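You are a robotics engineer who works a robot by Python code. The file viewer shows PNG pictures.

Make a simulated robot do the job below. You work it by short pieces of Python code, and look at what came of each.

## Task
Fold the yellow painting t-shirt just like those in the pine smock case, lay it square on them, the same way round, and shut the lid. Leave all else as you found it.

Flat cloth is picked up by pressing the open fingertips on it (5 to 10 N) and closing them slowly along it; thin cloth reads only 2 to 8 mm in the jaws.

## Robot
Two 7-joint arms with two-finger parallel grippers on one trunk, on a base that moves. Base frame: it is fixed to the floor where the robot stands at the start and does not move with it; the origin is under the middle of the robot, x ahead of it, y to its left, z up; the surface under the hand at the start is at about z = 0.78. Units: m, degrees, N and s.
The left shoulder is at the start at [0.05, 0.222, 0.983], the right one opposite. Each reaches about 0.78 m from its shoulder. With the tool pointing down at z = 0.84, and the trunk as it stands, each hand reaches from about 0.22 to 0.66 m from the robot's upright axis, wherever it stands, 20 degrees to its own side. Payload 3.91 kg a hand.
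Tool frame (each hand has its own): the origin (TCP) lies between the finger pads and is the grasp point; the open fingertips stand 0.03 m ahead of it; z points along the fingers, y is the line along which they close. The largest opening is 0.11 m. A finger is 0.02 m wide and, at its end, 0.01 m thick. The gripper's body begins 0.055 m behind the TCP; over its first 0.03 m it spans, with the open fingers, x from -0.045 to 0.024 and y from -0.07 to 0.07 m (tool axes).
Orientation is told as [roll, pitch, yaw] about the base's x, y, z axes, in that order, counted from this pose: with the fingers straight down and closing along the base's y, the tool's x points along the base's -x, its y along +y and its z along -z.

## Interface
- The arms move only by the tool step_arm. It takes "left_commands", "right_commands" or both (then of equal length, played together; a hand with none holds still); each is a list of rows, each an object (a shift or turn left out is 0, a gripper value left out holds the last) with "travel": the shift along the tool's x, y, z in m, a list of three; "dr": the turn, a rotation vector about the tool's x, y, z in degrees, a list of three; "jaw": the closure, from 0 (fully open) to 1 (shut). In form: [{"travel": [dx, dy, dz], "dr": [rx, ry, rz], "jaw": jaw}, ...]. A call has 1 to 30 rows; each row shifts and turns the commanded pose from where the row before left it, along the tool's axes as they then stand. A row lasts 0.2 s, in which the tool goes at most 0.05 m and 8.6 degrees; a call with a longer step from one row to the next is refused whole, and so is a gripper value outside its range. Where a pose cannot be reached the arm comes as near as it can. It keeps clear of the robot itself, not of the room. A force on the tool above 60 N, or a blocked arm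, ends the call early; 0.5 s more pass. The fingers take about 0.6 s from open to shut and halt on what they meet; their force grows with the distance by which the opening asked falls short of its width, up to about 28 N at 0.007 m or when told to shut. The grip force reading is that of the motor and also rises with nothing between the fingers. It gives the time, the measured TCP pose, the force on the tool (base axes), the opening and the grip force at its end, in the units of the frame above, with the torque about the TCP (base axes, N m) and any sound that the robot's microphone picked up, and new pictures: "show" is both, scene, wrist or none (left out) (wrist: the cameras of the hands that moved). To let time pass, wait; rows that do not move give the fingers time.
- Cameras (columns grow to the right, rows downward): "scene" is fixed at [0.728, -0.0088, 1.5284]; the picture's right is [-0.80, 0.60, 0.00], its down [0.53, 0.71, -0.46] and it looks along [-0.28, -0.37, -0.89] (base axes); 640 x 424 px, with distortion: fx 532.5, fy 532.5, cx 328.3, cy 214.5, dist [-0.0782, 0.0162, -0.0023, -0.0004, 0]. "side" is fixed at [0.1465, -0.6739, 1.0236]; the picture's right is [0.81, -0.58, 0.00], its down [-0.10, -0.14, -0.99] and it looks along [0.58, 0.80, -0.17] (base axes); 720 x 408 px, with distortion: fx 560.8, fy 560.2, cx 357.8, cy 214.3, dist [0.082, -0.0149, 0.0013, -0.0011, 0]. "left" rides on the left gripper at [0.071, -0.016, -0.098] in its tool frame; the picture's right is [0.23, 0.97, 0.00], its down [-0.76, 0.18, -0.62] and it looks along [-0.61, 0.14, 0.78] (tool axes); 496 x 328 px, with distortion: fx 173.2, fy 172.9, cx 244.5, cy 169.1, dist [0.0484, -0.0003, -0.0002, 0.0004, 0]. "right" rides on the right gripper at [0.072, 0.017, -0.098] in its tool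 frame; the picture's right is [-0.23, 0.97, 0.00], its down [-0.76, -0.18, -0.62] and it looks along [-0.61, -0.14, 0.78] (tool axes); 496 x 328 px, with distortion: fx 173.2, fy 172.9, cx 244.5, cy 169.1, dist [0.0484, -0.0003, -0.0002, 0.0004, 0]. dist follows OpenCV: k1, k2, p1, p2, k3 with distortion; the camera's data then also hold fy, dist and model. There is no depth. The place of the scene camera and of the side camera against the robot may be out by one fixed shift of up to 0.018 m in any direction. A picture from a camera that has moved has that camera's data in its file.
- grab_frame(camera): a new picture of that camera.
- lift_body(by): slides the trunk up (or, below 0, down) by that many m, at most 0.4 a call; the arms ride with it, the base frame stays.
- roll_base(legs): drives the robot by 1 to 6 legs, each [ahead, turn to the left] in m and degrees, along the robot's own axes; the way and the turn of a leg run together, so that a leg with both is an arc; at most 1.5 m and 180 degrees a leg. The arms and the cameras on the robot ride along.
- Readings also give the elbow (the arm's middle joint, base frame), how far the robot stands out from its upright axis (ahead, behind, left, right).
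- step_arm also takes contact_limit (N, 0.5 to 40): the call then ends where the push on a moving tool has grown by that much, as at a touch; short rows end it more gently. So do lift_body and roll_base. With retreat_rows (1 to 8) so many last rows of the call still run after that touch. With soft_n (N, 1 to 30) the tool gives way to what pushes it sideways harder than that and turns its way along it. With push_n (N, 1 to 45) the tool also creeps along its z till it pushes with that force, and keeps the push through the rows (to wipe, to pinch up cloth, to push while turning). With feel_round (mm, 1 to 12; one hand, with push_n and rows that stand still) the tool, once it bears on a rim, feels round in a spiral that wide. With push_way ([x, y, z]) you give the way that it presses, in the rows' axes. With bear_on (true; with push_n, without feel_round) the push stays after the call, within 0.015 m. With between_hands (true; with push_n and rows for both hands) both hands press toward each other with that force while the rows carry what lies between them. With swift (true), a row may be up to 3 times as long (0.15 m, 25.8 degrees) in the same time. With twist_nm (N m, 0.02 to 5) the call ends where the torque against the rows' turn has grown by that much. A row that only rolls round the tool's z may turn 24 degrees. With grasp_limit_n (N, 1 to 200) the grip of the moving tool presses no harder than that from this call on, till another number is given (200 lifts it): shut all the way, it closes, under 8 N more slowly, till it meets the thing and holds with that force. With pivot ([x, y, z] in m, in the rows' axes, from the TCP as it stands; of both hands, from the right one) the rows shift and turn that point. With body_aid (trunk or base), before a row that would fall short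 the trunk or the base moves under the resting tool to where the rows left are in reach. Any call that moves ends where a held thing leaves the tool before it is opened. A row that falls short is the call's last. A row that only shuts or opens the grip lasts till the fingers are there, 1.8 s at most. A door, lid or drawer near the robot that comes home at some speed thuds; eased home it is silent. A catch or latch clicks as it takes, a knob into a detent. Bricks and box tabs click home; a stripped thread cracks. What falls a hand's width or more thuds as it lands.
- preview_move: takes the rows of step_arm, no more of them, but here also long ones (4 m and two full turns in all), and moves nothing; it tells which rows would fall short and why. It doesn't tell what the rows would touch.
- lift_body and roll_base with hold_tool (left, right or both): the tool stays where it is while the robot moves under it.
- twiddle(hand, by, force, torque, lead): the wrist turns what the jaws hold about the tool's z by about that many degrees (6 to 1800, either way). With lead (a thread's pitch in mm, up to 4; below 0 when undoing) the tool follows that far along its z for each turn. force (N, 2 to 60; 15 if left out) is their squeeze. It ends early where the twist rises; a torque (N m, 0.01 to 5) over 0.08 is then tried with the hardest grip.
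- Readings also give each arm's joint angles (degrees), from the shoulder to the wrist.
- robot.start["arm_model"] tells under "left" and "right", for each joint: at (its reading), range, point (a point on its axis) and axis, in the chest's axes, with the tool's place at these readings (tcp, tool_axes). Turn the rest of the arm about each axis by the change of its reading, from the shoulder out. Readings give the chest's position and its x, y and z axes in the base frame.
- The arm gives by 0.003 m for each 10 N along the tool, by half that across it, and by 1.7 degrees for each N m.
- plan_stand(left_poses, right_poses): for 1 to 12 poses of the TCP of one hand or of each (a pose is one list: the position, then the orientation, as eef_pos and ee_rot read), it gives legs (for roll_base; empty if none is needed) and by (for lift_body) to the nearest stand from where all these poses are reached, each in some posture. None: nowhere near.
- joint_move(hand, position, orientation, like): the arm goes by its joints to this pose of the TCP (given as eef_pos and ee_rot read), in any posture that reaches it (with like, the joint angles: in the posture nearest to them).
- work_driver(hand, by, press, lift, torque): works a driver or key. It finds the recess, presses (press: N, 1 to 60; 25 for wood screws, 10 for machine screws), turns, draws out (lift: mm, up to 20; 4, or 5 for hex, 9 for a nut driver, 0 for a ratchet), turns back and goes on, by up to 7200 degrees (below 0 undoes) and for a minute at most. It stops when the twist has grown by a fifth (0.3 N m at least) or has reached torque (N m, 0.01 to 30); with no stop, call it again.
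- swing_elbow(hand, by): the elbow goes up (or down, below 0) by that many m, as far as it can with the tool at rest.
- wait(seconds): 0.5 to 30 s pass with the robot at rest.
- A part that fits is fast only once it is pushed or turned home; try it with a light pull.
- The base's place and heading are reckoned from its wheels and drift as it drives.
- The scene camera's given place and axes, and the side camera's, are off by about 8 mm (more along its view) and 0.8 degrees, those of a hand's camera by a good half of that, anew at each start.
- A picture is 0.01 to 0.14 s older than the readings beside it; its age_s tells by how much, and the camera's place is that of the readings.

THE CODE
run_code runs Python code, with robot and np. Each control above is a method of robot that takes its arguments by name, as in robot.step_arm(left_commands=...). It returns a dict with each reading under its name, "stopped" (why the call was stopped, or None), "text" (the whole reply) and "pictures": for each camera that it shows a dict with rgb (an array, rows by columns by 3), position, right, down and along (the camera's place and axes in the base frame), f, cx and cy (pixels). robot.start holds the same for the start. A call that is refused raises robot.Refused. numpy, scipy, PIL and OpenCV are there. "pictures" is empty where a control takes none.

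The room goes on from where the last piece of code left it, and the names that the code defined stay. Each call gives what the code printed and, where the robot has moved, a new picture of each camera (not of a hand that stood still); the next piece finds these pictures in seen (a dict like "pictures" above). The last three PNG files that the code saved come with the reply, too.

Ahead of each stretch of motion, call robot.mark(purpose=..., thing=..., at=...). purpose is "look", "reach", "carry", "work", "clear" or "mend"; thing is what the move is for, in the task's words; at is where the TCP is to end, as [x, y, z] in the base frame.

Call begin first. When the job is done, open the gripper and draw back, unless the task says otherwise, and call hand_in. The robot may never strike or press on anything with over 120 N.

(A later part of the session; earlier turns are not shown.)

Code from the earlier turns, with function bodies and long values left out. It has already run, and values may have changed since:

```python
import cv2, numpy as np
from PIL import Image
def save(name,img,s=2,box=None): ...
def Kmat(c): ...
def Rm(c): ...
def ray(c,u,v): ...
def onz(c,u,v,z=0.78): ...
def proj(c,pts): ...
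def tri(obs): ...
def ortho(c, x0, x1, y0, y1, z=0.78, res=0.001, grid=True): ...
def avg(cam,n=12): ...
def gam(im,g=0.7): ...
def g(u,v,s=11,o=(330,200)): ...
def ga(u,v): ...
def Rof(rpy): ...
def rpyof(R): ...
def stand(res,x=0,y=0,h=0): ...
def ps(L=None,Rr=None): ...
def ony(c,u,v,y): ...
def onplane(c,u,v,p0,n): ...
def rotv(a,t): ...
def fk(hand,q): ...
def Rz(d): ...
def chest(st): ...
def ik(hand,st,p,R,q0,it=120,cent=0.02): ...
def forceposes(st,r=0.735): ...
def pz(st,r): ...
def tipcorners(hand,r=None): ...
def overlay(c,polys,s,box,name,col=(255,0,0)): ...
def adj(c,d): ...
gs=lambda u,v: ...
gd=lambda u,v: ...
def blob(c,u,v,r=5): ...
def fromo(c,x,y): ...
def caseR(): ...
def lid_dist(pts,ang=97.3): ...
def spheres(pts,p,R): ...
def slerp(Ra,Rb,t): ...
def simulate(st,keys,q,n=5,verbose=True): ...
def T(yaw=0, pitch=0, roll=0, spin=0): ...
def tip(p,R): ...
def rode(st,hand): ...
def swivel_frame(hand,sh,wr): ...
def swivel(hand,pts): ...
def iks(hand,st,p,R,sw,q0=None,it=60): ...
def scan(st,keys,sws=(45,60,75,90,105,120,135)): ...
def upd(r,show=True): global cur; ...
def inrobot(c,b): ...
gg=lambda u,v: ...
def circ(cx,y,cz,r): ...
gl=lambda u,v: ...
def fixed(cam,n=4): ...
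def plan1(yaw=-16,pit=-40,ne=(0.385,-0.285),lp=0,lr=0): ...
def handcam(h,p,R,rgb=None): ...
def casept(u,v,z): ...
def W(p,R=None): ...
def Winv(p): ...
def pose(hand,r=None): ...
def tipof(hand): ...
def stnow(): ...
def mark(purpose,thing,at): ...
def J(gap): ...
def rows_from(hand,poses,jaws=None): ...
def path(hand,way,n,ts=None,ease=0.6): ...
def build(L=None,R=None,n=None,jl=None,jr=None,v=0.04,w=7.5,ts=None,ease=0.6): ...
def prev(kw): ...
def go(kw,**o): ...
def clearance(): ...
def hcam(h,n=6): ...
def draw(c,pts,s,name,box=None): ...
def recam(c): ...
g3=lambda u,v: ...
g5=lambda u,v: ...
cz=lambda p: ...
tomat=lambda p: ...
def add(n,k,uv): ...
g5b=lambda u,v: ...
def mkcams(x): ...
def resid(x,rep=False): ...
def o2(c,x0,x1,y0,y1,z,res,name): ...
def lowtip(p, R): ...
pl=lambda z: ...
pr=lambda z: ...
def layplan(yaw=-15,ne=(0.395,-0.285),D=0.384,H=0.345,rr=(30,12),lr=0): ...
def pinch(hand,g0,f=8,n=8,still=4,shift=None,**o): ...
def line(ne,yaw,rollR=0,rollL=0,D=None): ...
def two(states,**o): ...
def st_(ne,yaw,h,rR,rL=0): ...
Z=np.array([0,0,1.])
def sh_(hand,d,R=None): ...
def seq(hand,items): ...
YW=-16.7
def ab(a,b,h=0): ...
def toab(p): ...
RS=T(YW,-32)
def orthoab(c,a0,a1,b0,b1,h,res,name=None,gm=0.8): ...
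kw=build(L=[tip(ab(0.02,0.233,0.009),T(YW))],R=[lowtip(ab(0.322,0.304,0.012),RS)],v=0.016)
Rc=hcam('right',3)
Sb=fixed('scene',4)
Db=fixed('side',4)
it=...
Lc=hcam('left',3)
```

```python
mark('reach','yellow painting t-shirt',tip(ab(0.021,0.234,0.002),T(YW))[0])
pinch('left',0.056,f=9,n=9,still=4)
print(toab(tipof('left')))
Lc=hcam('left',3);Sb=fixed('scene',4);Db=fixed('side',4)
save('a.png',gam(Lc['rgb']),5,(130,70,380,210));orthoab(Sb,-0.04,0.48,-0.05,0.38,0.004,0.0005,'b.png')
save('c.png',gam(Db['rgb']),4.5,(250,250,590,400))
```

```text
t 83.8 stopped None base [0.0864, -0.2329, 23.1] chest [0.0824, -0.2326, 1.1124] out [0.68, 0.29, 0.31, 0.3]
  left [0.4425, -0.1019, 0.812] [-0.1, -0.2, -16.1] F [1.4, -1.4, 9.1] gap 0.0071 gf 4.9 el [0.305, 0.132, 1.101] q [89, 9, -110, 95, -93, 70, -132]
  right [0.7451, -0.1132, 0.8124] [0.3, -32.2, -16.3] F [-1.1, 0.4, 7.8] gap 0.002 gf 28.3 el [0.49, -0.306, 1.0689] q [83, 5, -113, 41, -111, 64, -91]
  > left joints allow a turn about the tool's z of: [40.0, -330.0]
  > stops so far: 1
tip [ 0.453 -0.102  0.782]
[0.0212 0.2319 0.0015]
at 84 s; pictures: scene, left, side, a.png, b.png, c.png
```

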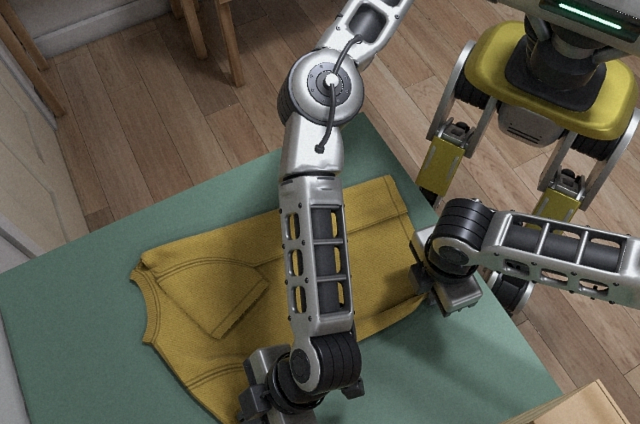

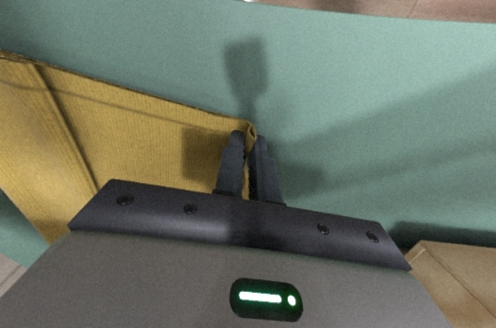

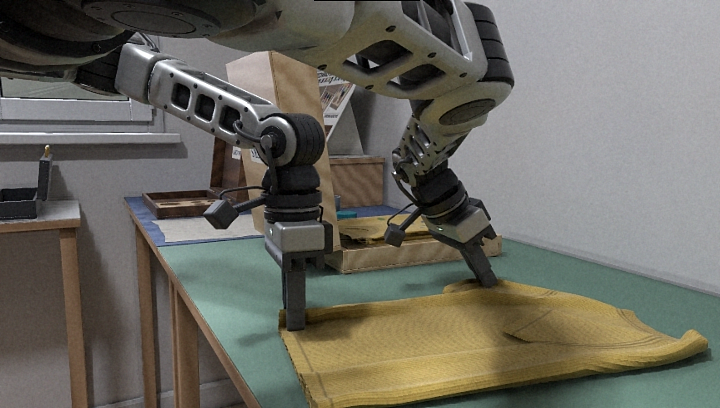

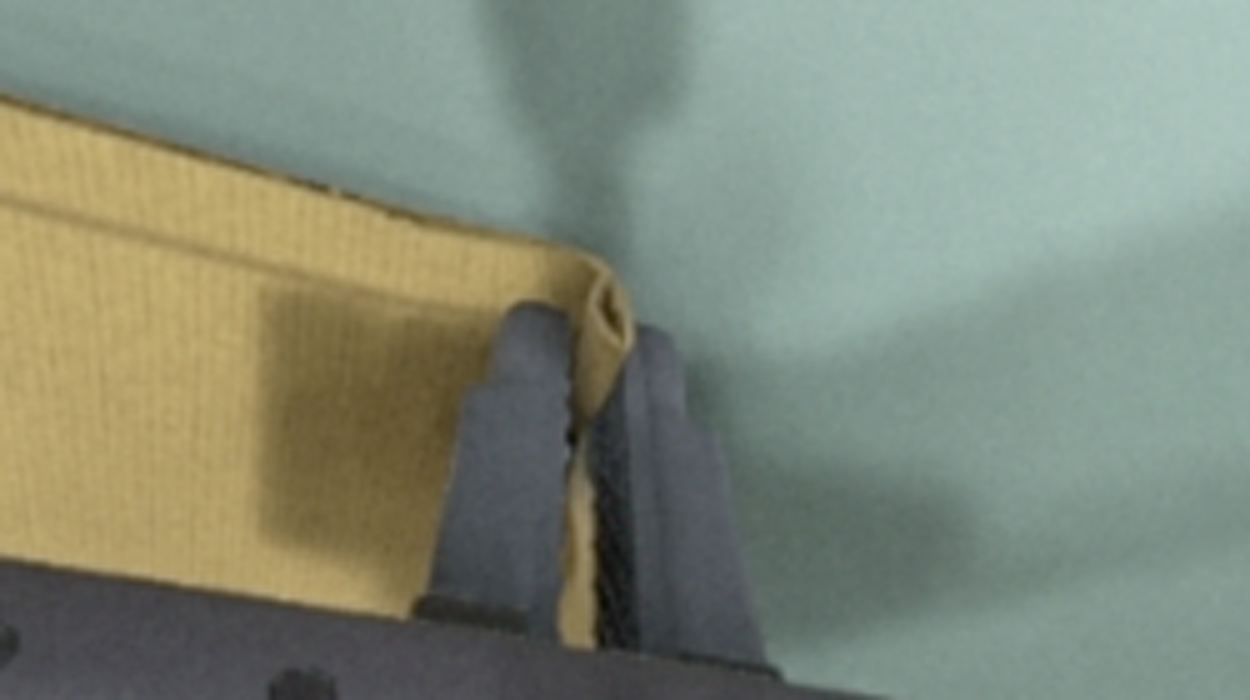

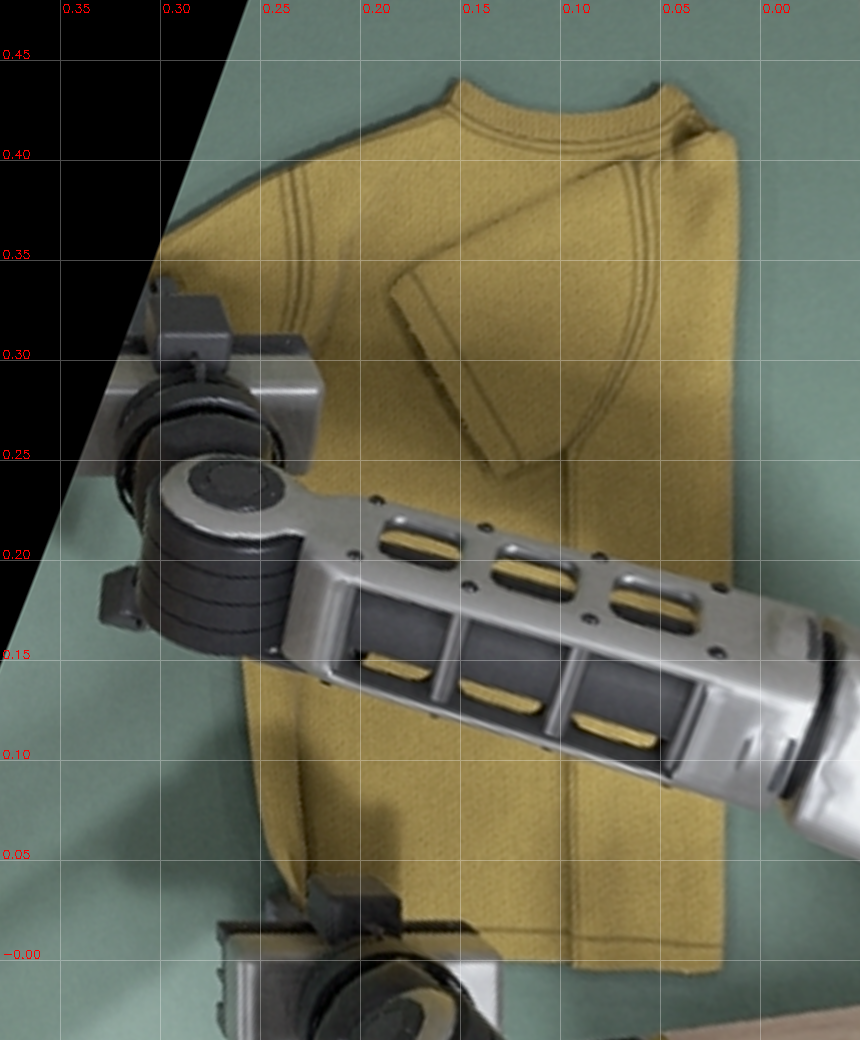

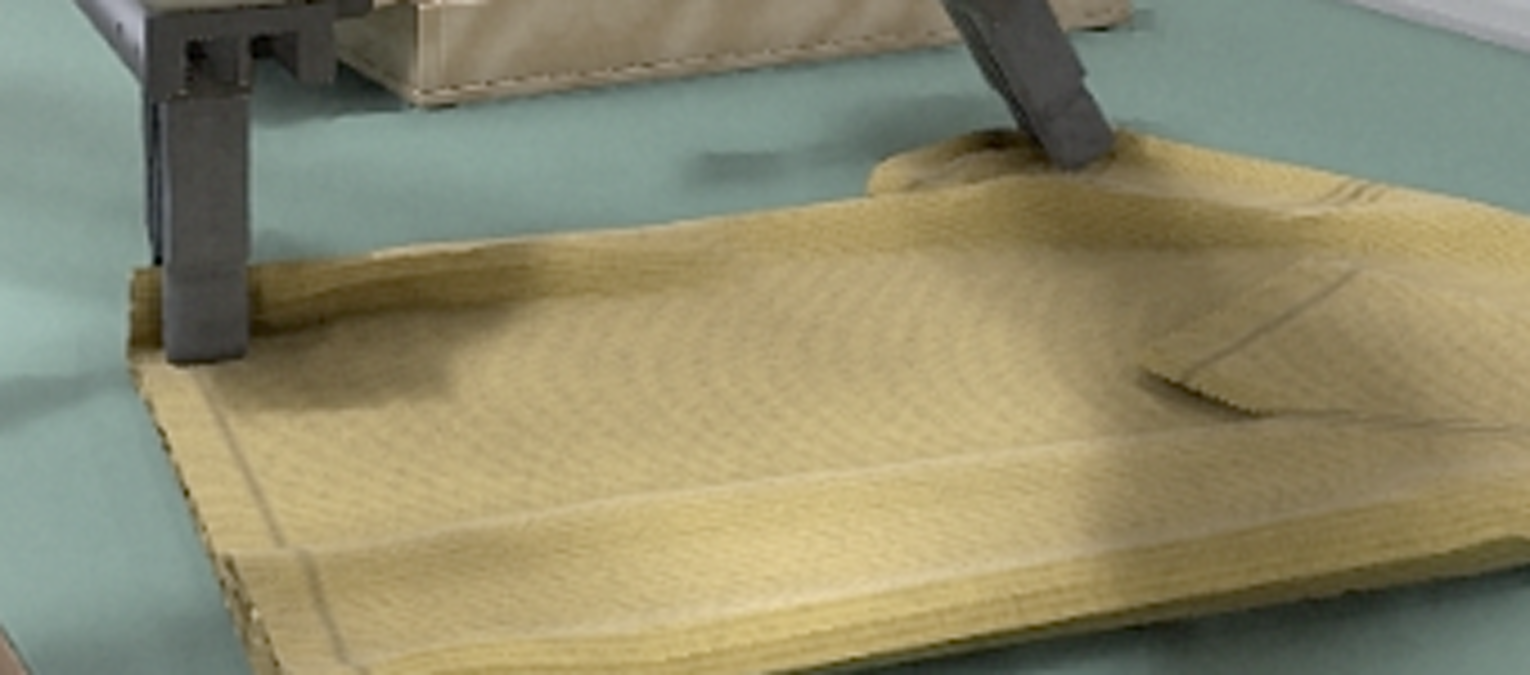

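```python
GL=pose('left')[1];GR=pose('right')[1];l0=toab(tipof('left'));r0=toab(tipof('right'))
def rollab(d): return Rz(YW)@rotv([1,0,0],np.radians(d))@Rz(-YW)
def arc(p0,p1,peak,G,roll,n):
    out=[]
    for s in np.linspace(0,1,n+1)[1:]:
        s=0.5*s+0.5*(3*s*s-2*s**3);t=np.pi*s;u=(1-np.cos(t))/2
        p=p0+(np.array(p1)-p0)*u;p[2]+=(peak-(p0[2]+p1[2])/2)*np.sin(t)
        out.append(tip(ab(*p),rollab(roll*np.clip((s-0.1)/0.8,0,1))@G))
    return out
n=20
kw={'left_commands':rows_from('left',arc(l0,[0.019,0.160,0.018],0.044,GL,25,n)),'right_commands':rows_from('right',arc(r0,[0.330,0.070,0.029],0.108,GR,22,n))}
prev(kw)
mark('work','yellow painting t-shirt',tip(ab(0.33,0.07,0.029),GR)[0])
go(kw);clearance()
Lc=hcam('left',3);Sb=fixed('scene',4);Db=fixed('side',4)
orthoab(Sb,-0.04,0.48,-0.05,0.38,0.008,0.0005,'a.png')
save('b.png',gam(Db['rgb']),3.3,(260,230,720,408))
```

```text
20 rows: every row is in reach
t 88.3 stopped None base [0.0864, -0.2329, 23.1] chest [0.0835, -0.2322, 1.1128] out [0.53, 0.29, 0.29, 0.56]
  left [0.4171, -0.1805, 0.8207] [24.8, 0.3, -16.3] F [2.7, 0.2, 2.0] gap 0.0031 gf 28.6 el [0.341, 0.001, 1.109] q [91, -18, -114, 88, -98, 89, -112]
  right [0.6748, -0.3493, 0.8293] [25.2, -29.4, -29.5] F [-2.1, 0.3, -0.6] gap 0.002 gf 27.8 el [0.444, -0.61, 1.104] q [90, 67, -117, 109, -141, 48, -66]
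  > left joints allow a turn about the tool's z of: [60.0, -290.0]
  > right joints allow a turn about the tool's z of: [250.0, -120.0]
  > stops so far: 1
  left tip [ 0.4303 -0.1682  0.7935] swivel 72 lid 0.141
  right tip [ 0.7009 -0.347   0.8057] swivel 73 lid 0.364
  arms 0.102
at 88 s; pictures: scene, right, left, side, a.png, b.png
```

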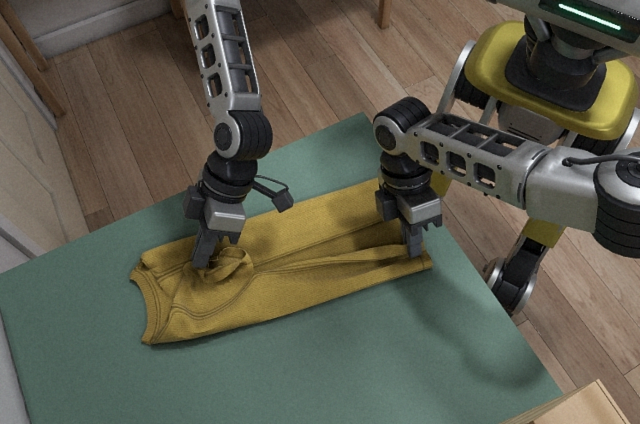

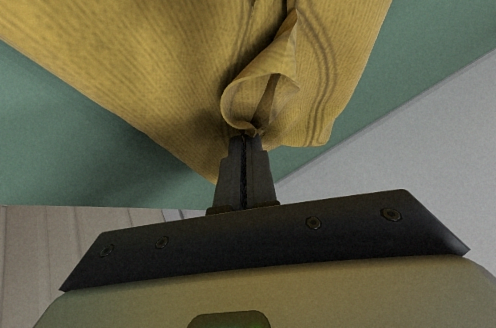

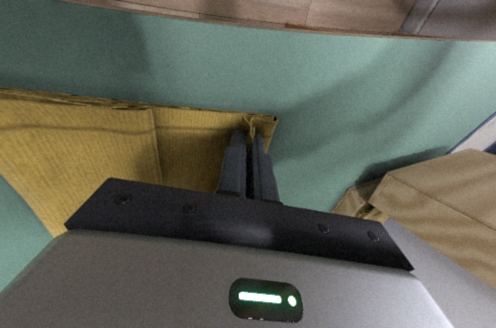

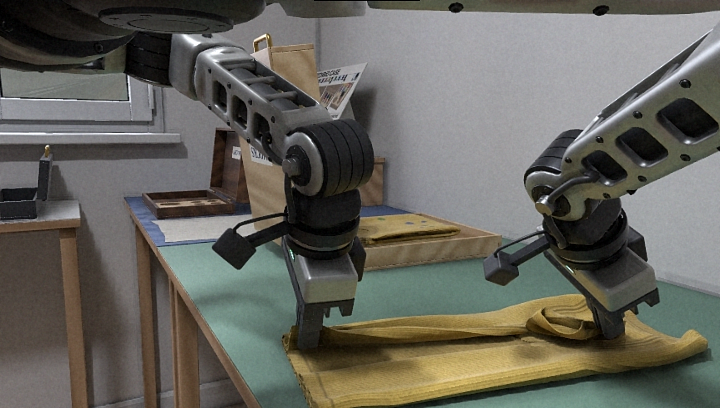

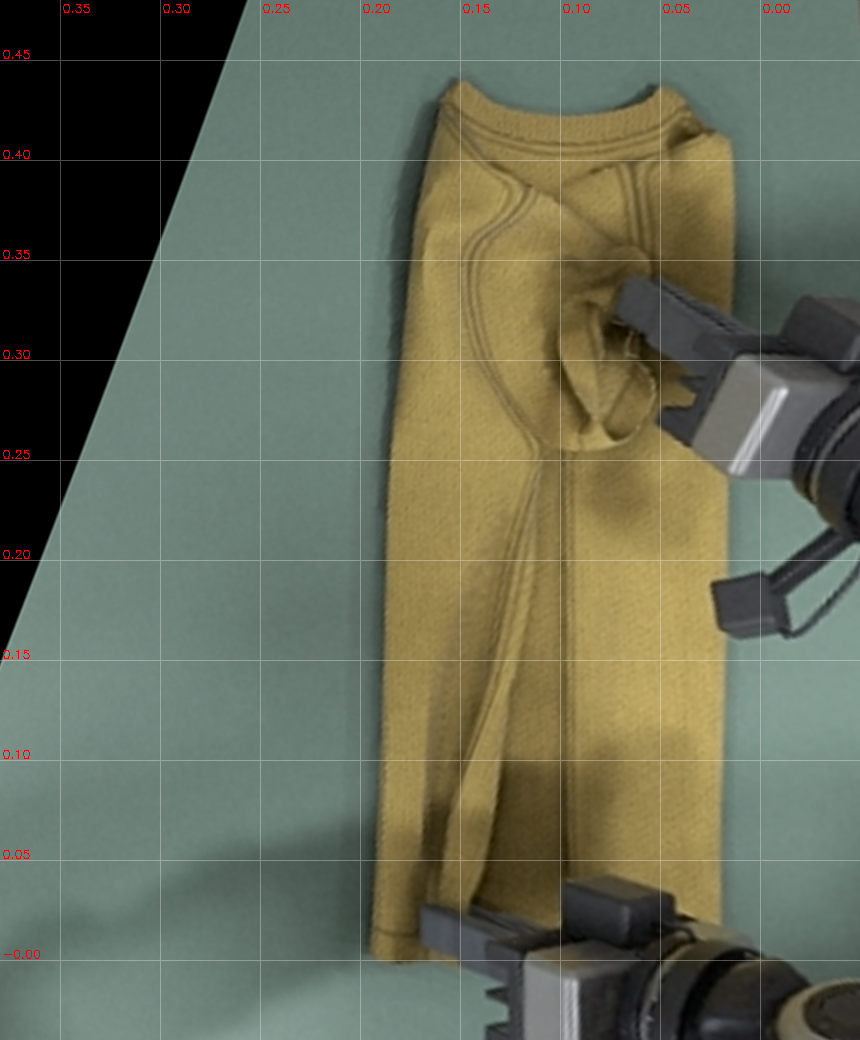

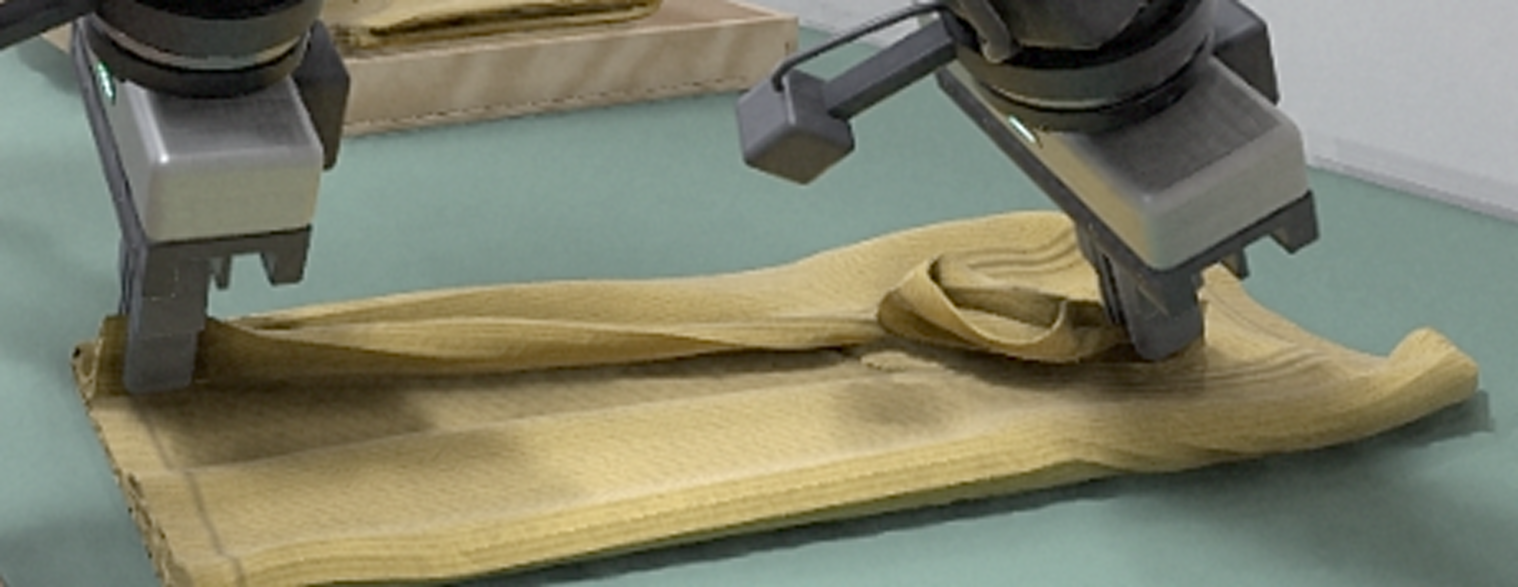

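```python
ay=Rz(YW)[:,1]
itL=[(sh_('left',0*ay),1.0),(sh_('left',0*ay),1.0),(sh_('left',-0.003*ay),J(0.012)),(sh_('left',-0.008*ay+0.003*Z),J(0.022)),(sh_('left',-0.015*ay+0.007*Z),J(0.034)),(sh_('left',-0.022*ay+0.010*Z),J(0.04)),(sh_('left',-0.032*ay+0.012*Z),J(0.04)),(sh_('left',-0.044*ay+0.016*Z),J(0.04)),(sh_('left',-0.052*ay+0.035*Z),J(0.04)),(sh_('left',-0.054*ay+0.06*Z),J(0.04))]
itR=[(sh_('right',0.006*ay),1.0),(sh_('right',0.011*ay),1.0),(sh_('right',0.008*ay),J(0.012)),(sh_('right',0.003*ay+0.003*Z),J(0.022)),(sh_('right',-0.004*ay+0.007*Z),J(0.034)),(sh_('right',-0.012*ay+0.010*Z),J(0.04)),(sh_('right',-0.024*ay+0.013*Z),J(0.04)),(sh_('right',-0.038*ay+0.02*Z),J(0.04)),(sh_('right',-0.05*ay+0.04*Z),J(0.04)),(sh_('right',-0.056*ay+0.07*Z),J(0.04))]
kw={'left_commands':seq('left',itL),'right_commands':seq('right',itR)}
t=prev(kw)
```

```text
10 rows: every row is in reach
at 88 s; pictures: scene, side
```

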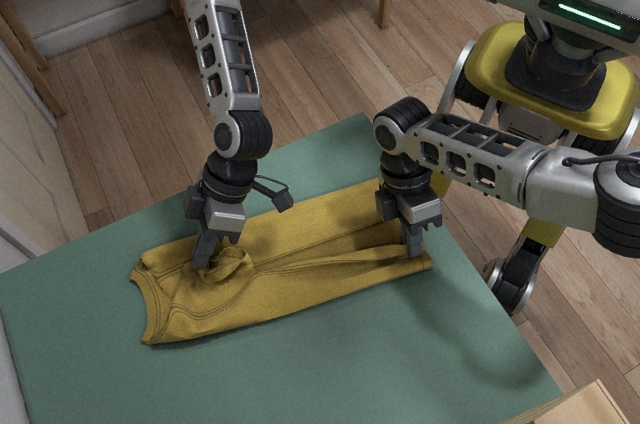

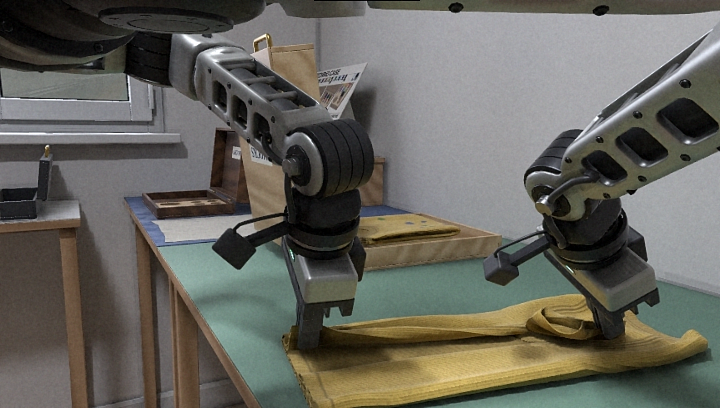

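```python
mark('clear','yellow painting t-shirt',itR[5][0][0])
go({k:v[:6] for k,v in kw.items()})
Sb=fixed('scene',4);Db=fixed('side',4)
orthoab(Sb,-0.04,0.48,-0.05,0.26,0.008,0.0005,'a.png')
save('b.png',gam(Db['rgb']),3.3,(260,230,720,408))
print(toab(tipof('left')),toab(tipof('right')))
```

```text
t 90.0 stopped None base [0.0864, -0.2329, 23.1] chest [0.0837, -0.2321, 1.1125] out [0.53, 0.29, 0.29, 0.56]
  left [0.4109, -0.2019, 0.8308] [25.1, 0.2, -16.2] F [1.2, -0.6, -0.4] gap 0.0405 gf 0.1 el [0.341, -0.016, 1.111] q [91, -21, -112, 87, -96, 91, -111]
  right [0.672, -0.36, 0.8391] [25.1, -29.5, -29.4] F [-0.9, 0.5, -0.5] gap 0.0399 gf 0.0 el [0.435, -0.62, 1.111] q [94, 69, -119, 111, -139, 48, -68]
  > left joints allow a turn about the tool's z of: [60.0, -290.0]
  > right joints allow a turn about the tool's z of: [250.0, -110.0]
  > stops so far: 1
[0.0186 0.1398 0.0231] [0.3294 0.0574 0.0349]
at 90 s; pictures: scene, right, left, side, a.png, b.png
```

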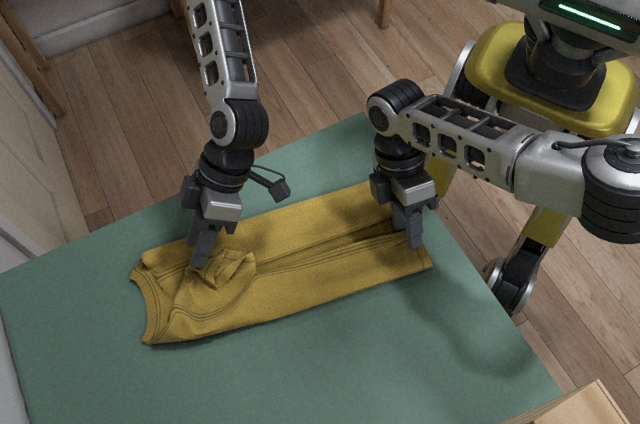

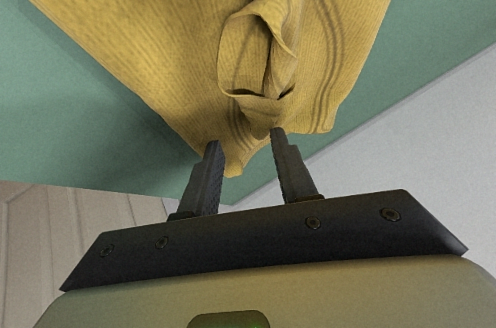

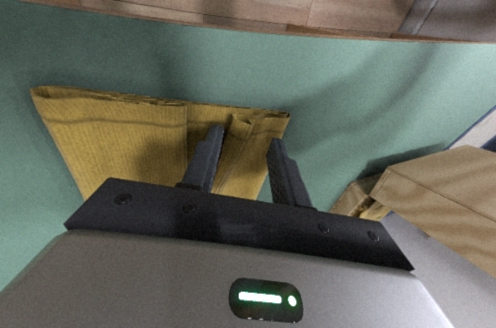

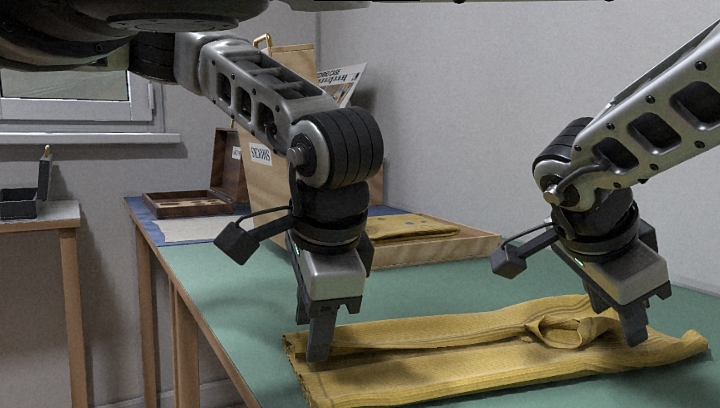

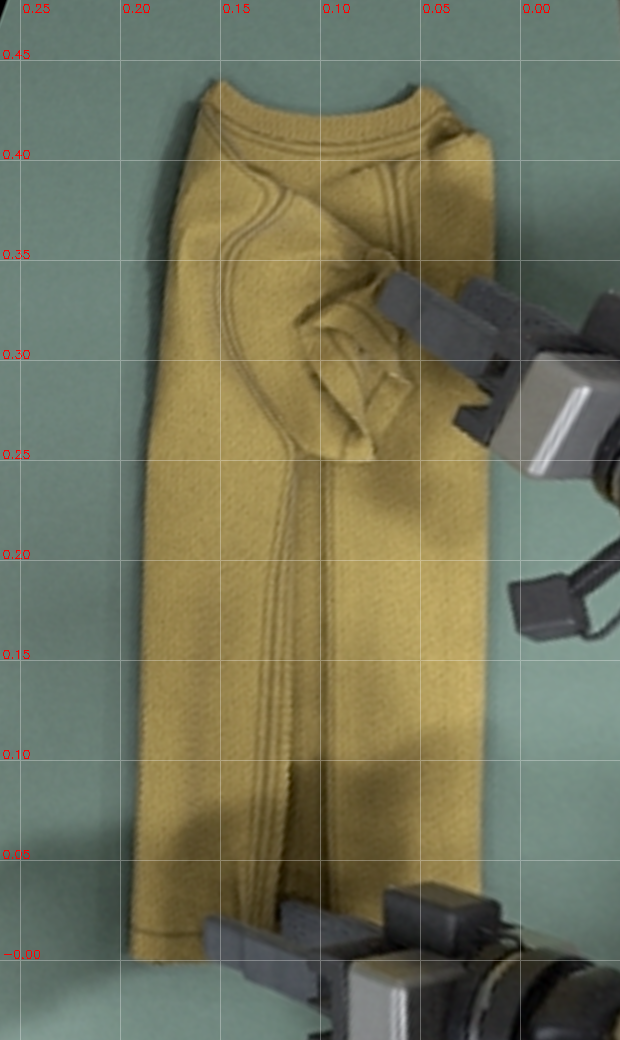

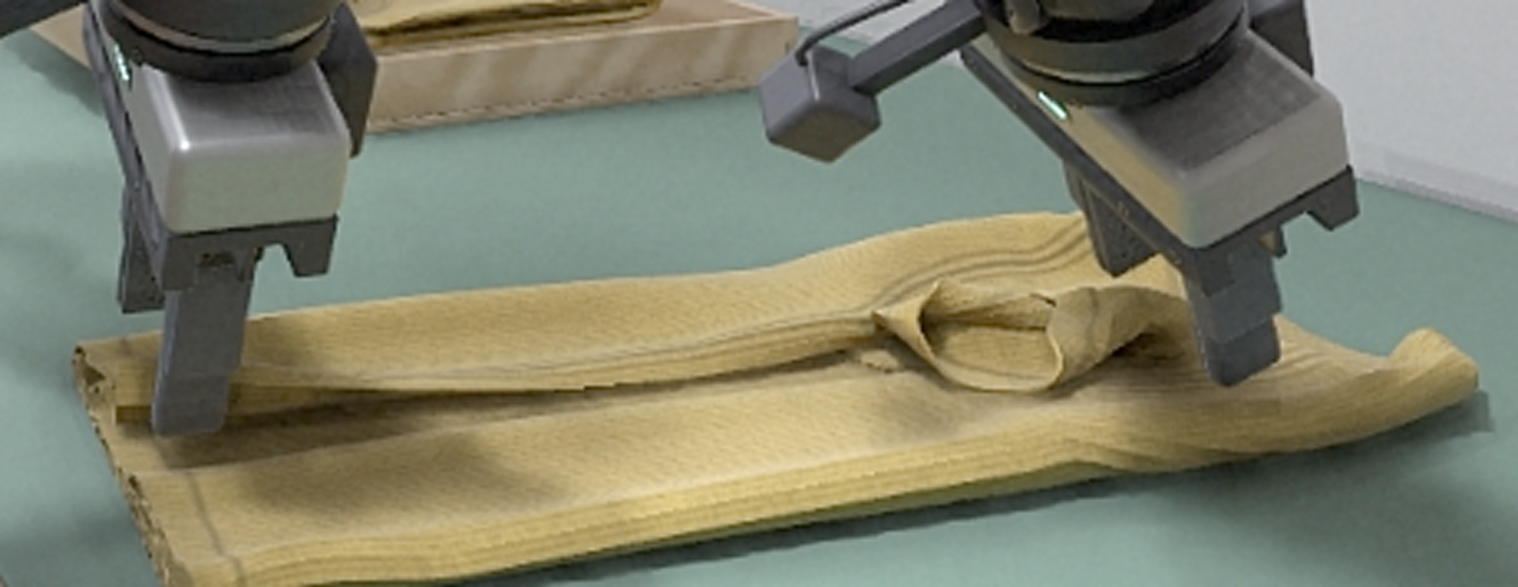

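```python
Rc=hcam('right',6);Lc=hcam('left',6);Sb=fixed('scene',10);Db=fixed('side',8)
save('a.png',gam(Rc['rgbf']),6,(150,0,380,190))
save('b.png',gam(Sb['rgbf']),8,(120,215,300,350))
save('c.png',gam(Lc['rgbf']),9,(160,85,320,200))
```

```text
at 90 s; pictures: a.png, b.png, c.png
```

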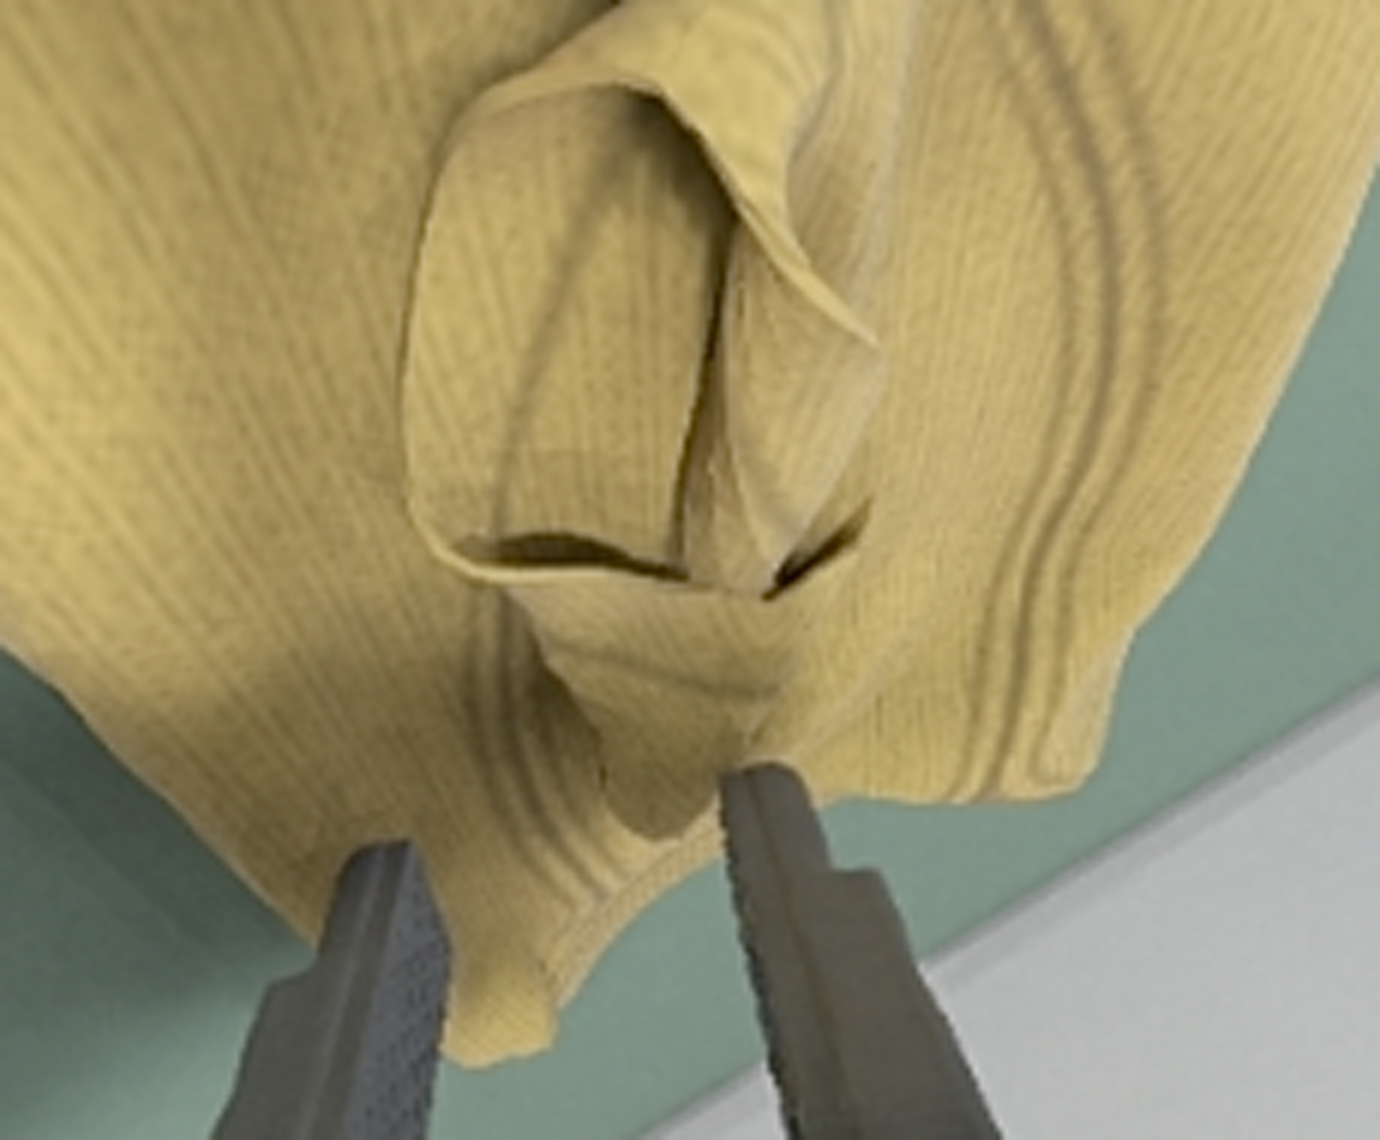

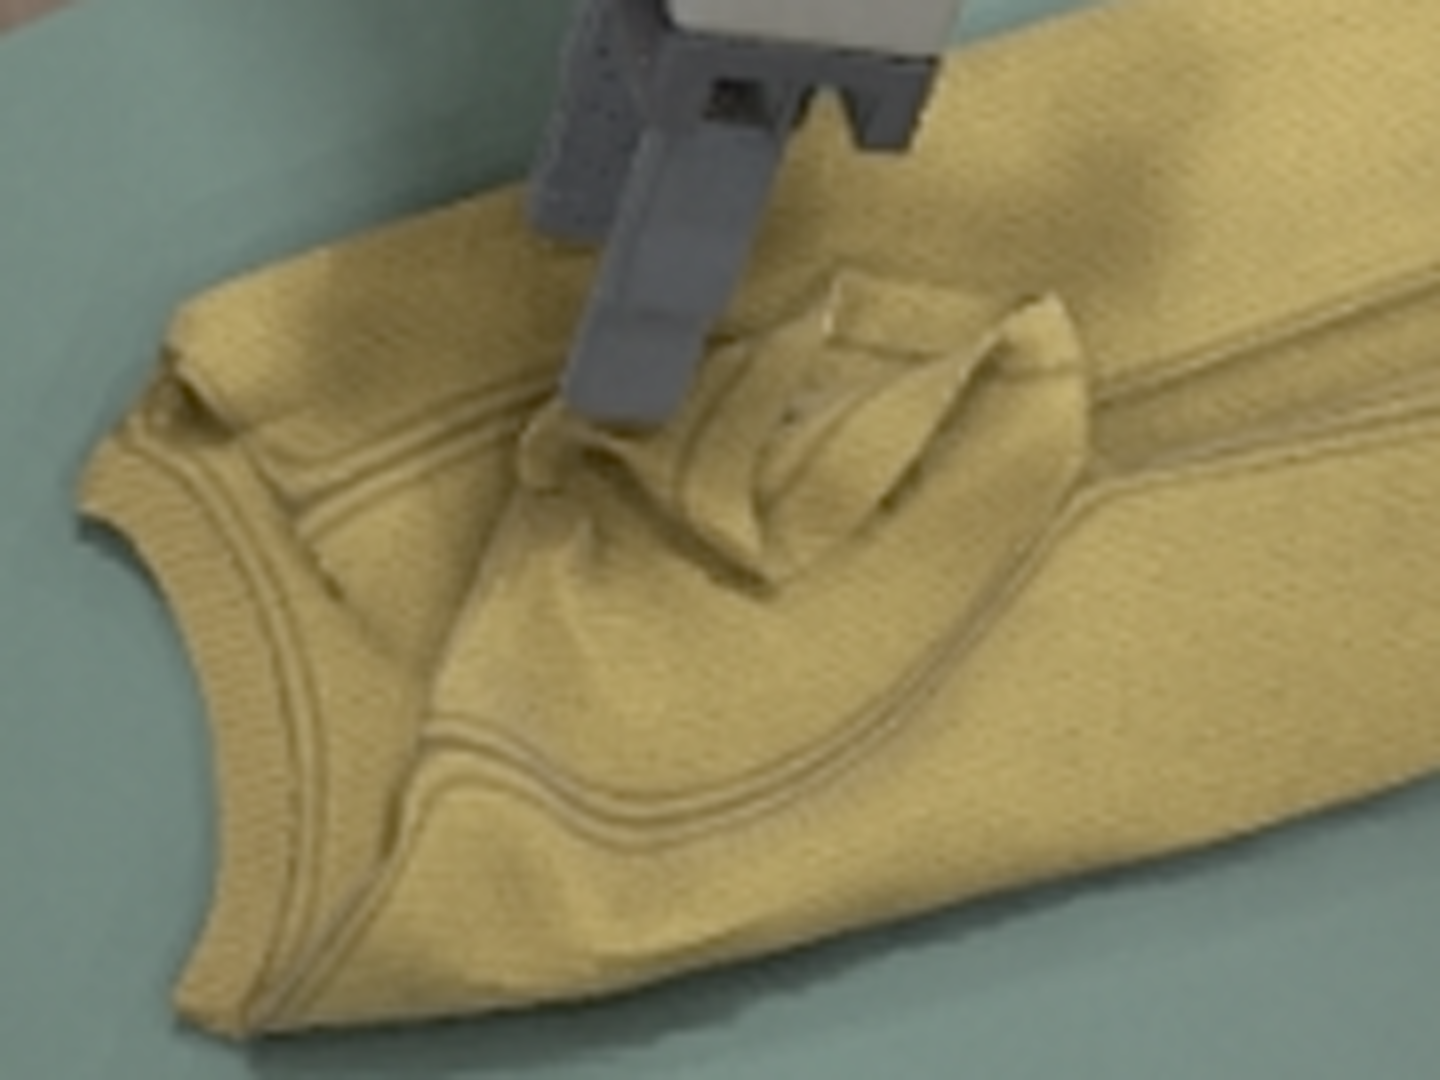

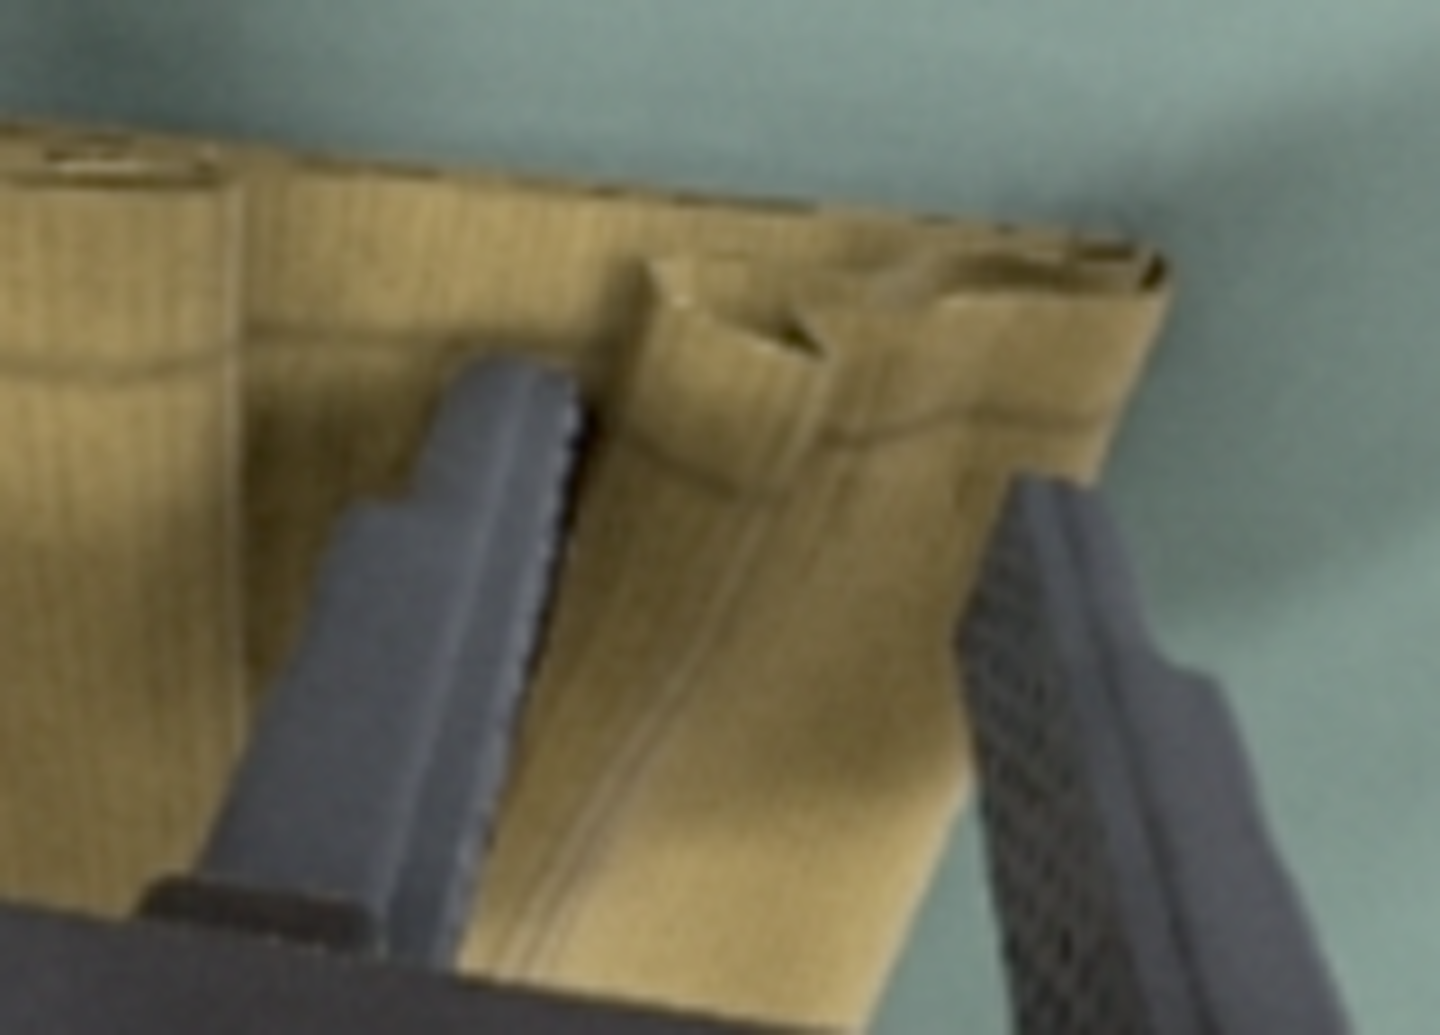

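```python
gr=lambda u,v:g(u,v,6,(150,0));gsn=lambda u,v:g(u,v,8,(120,215));gdn=lambda u,v:g(u,v,3.3,(260,230));gln=lambda u,v:g(u,v,9,(160,85))
def t3(n,*ob):
    p,e=tri([(c,*uv) for c,uv in ob]);print(n,toab(p),np.round(e,4))
t3('tip',(Rc,gr(768,597)),(Sb,gsn(765,582)))
t3('upper rim corner',(Rc,gr(878,348)),(Sb,gsn(890,500)),(Db,gdn(938,282)))
t3('lower rim corner',(Rc,gr(450,560)),(Sb,gsn(830,320)))
t3('under corner',(Rc,gr(655,92)),(Sb,gsn(1000,335)),(Db,gdn(920,320)))
t3('seam top',(Rc,gr(985,795)),(Sb,gsn(425,735)))
t3('bulge',(Rc,gr(660,835)),(Sb,gsn(525,450)))
t3('armpit',(Sb,gsn(1090,480)),(Db,gdn(872,318)))
t3('fold corner R',(Sb,gsn(175,330)),(Db,gdn(1470,365)),(Rc,gr(480,1060)))
t3('hook tip',(Lc,gln(825,358)),(Db,gdn(122,362)))
t3('hook fold',(Lc,gln(650,265)),(Db,gdn(115,415)))
t3('left hem corner',(Lc,gln(1168,275)),(Db,gdn(76,350)),(Sb,(432,267)))
```

```text
tip [0.3221 0.1056 0.0145] [0.0078 0.0078]
upper rim corner [0.287  0.1112 0.0275] [0.0042 0.0036 0.0064]
lower rim corner [0.2932 0.0632 0.0133] [0.0025 0.0025]
under corner [0.2583 0.0874 0.0265] [0.0025 0.0041 0.0033]
seam top [0.3793 0.1294 0.0395] [0.0003 0.0003]
bulge [0.3521 0.075  0.0262] [0.0017 0.0017]
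armpit [0.2559 0.1157 0.0186] [0.0009 0.0009]
fold corner R [0.4091 0.0258 0.0209] [0.0011 0.0009 0.0017]
hook tip [0.0053 0.14   0.0249] [0.0004 0.0004]
hook fold [0.0009 0.126  0.0147] [0.0014 0.0014]
left hem corner [0.0027 0.1944 0.0074] [0.0023 0.0016 0.001 ]
at 90 s; pictures: none, as the robot has not moved
```

```python
TL=T(YW,0,-8);TR=T(YW,-8,-8)
Lw=[tip(ab(0.018,0.145,0.05),T(YW,0,15)),tip(ab(0.018,0.168,0.04),TL),tip(ab(0.018,0.168,0.0135),TL)]
Rw=[tip(ab(0.325,0.07,0.07),T(YW,-25,15)),tip(ab(0.306,0.136,0.055),TR),tip(ab(0.306,0.138,0.017),TR)]
jf=lambda k:[None,None,None]+[1.0]*(k-3)
kw=build(L=Lw,R=Rw,ts=[0.25,0.7,1],jl=jf,jr=jf,n=12);prev(kw)
mark('mend','yellow painting t-shirt',Rw[-1][0])
go(kw)
Lw=[tip(ab(0.018,0.14,0.013),TL),tip(ab(0.018,0.116,0.0135),TL),tip(ab(0.018,0.108,0.05),TL)]
Rw=[tip(ab(0.313,0.08,0.017),TR),tip(ab(0.324,0.03,0.02),TR),tip(ab(0.326,0.01,0.06),TR)]
kw=build(L=Lw,R=Rw,ts=[0.4,0.8,1],n=14,ease=0.3);prev(kw)
mark('mend','yellow painting t-shirt',Rw[-1][0])
go(kw)
def look(b1=0.26,n=5):
    global Sb,Db
    Sb=fixed('scene',n);Db=fixed('side',n)
    orthoab(Sb,-0.04,0.48,-0.05,b1,0.012,0.0005,'a.png');save('b.png',gam(Db['rgb']),3.3,(260,230,720,408))
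look()
```

```text
12 rows: every row is in reach
t 92.7 stopped None base [0.0864, -0.2329, 23.1] chest [0.0836, -0.2322, 1.1125] out [0.59, 0.29, 0.29, 0.45]
  left [0.4229, -0.1586, 0.8237] [-8.1, -0.1, -16.4] F [1.7, -0.3, 0.5] gap 0.0 gf 19.6 el [0.308, 0.121, 1.074] q [83, 7, -102, 97, -93, 72, -129]
  right [0.6866, -0.2678, 0.8268] [-7.9, -7.9, -15.2] F [0.1, 0.2, -0.7] gap 0.0 gf 22.2 el [0.512, -0.456, 1.115] q [92, 34, -115, 72, -90, 74, -102]
  > left joints allow a turn about the tool's z of: [40.0, -300.0]
  > right joints allow a turn about the tool's z of: [270.0, -70.0]
  > stops so far: 1
14 rows: every row is in reach
t 96.0 stopped None base [0.0864, -0.2329, 23.1] chest [0.0837, -0.2322, 1.1133] out [0.53, 0.29, 0.29, 0.53]
  left [0.4058, -0.2163, 0.86] [-8.1, -0.1, -16.4] F [1.8, -0.5, -1.0] gap 0.0 gf 19.5 el [0.326, 0.082, 1.089] q [86, -2, -98, 97, -91, 75, -121]
  right [0.671, -0.3944, 0.8699] [-7.8, -7.9, -15.2] F [0.1, 0.7, -1.3] gap 0.0 gf 22.4 el [0.471, -0.571, 1.14] q [102, 57, -117, 90, -94, 77, -109]
  > left joints allow a turn about the tool's z of: [50.0, -290.0]
  > right joints allow a turn about the tool's z of: [280.0, -60.0]
  > stops so far: 1
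at 96 s; pictures: scene, right, left, side, a.png, b.png
```

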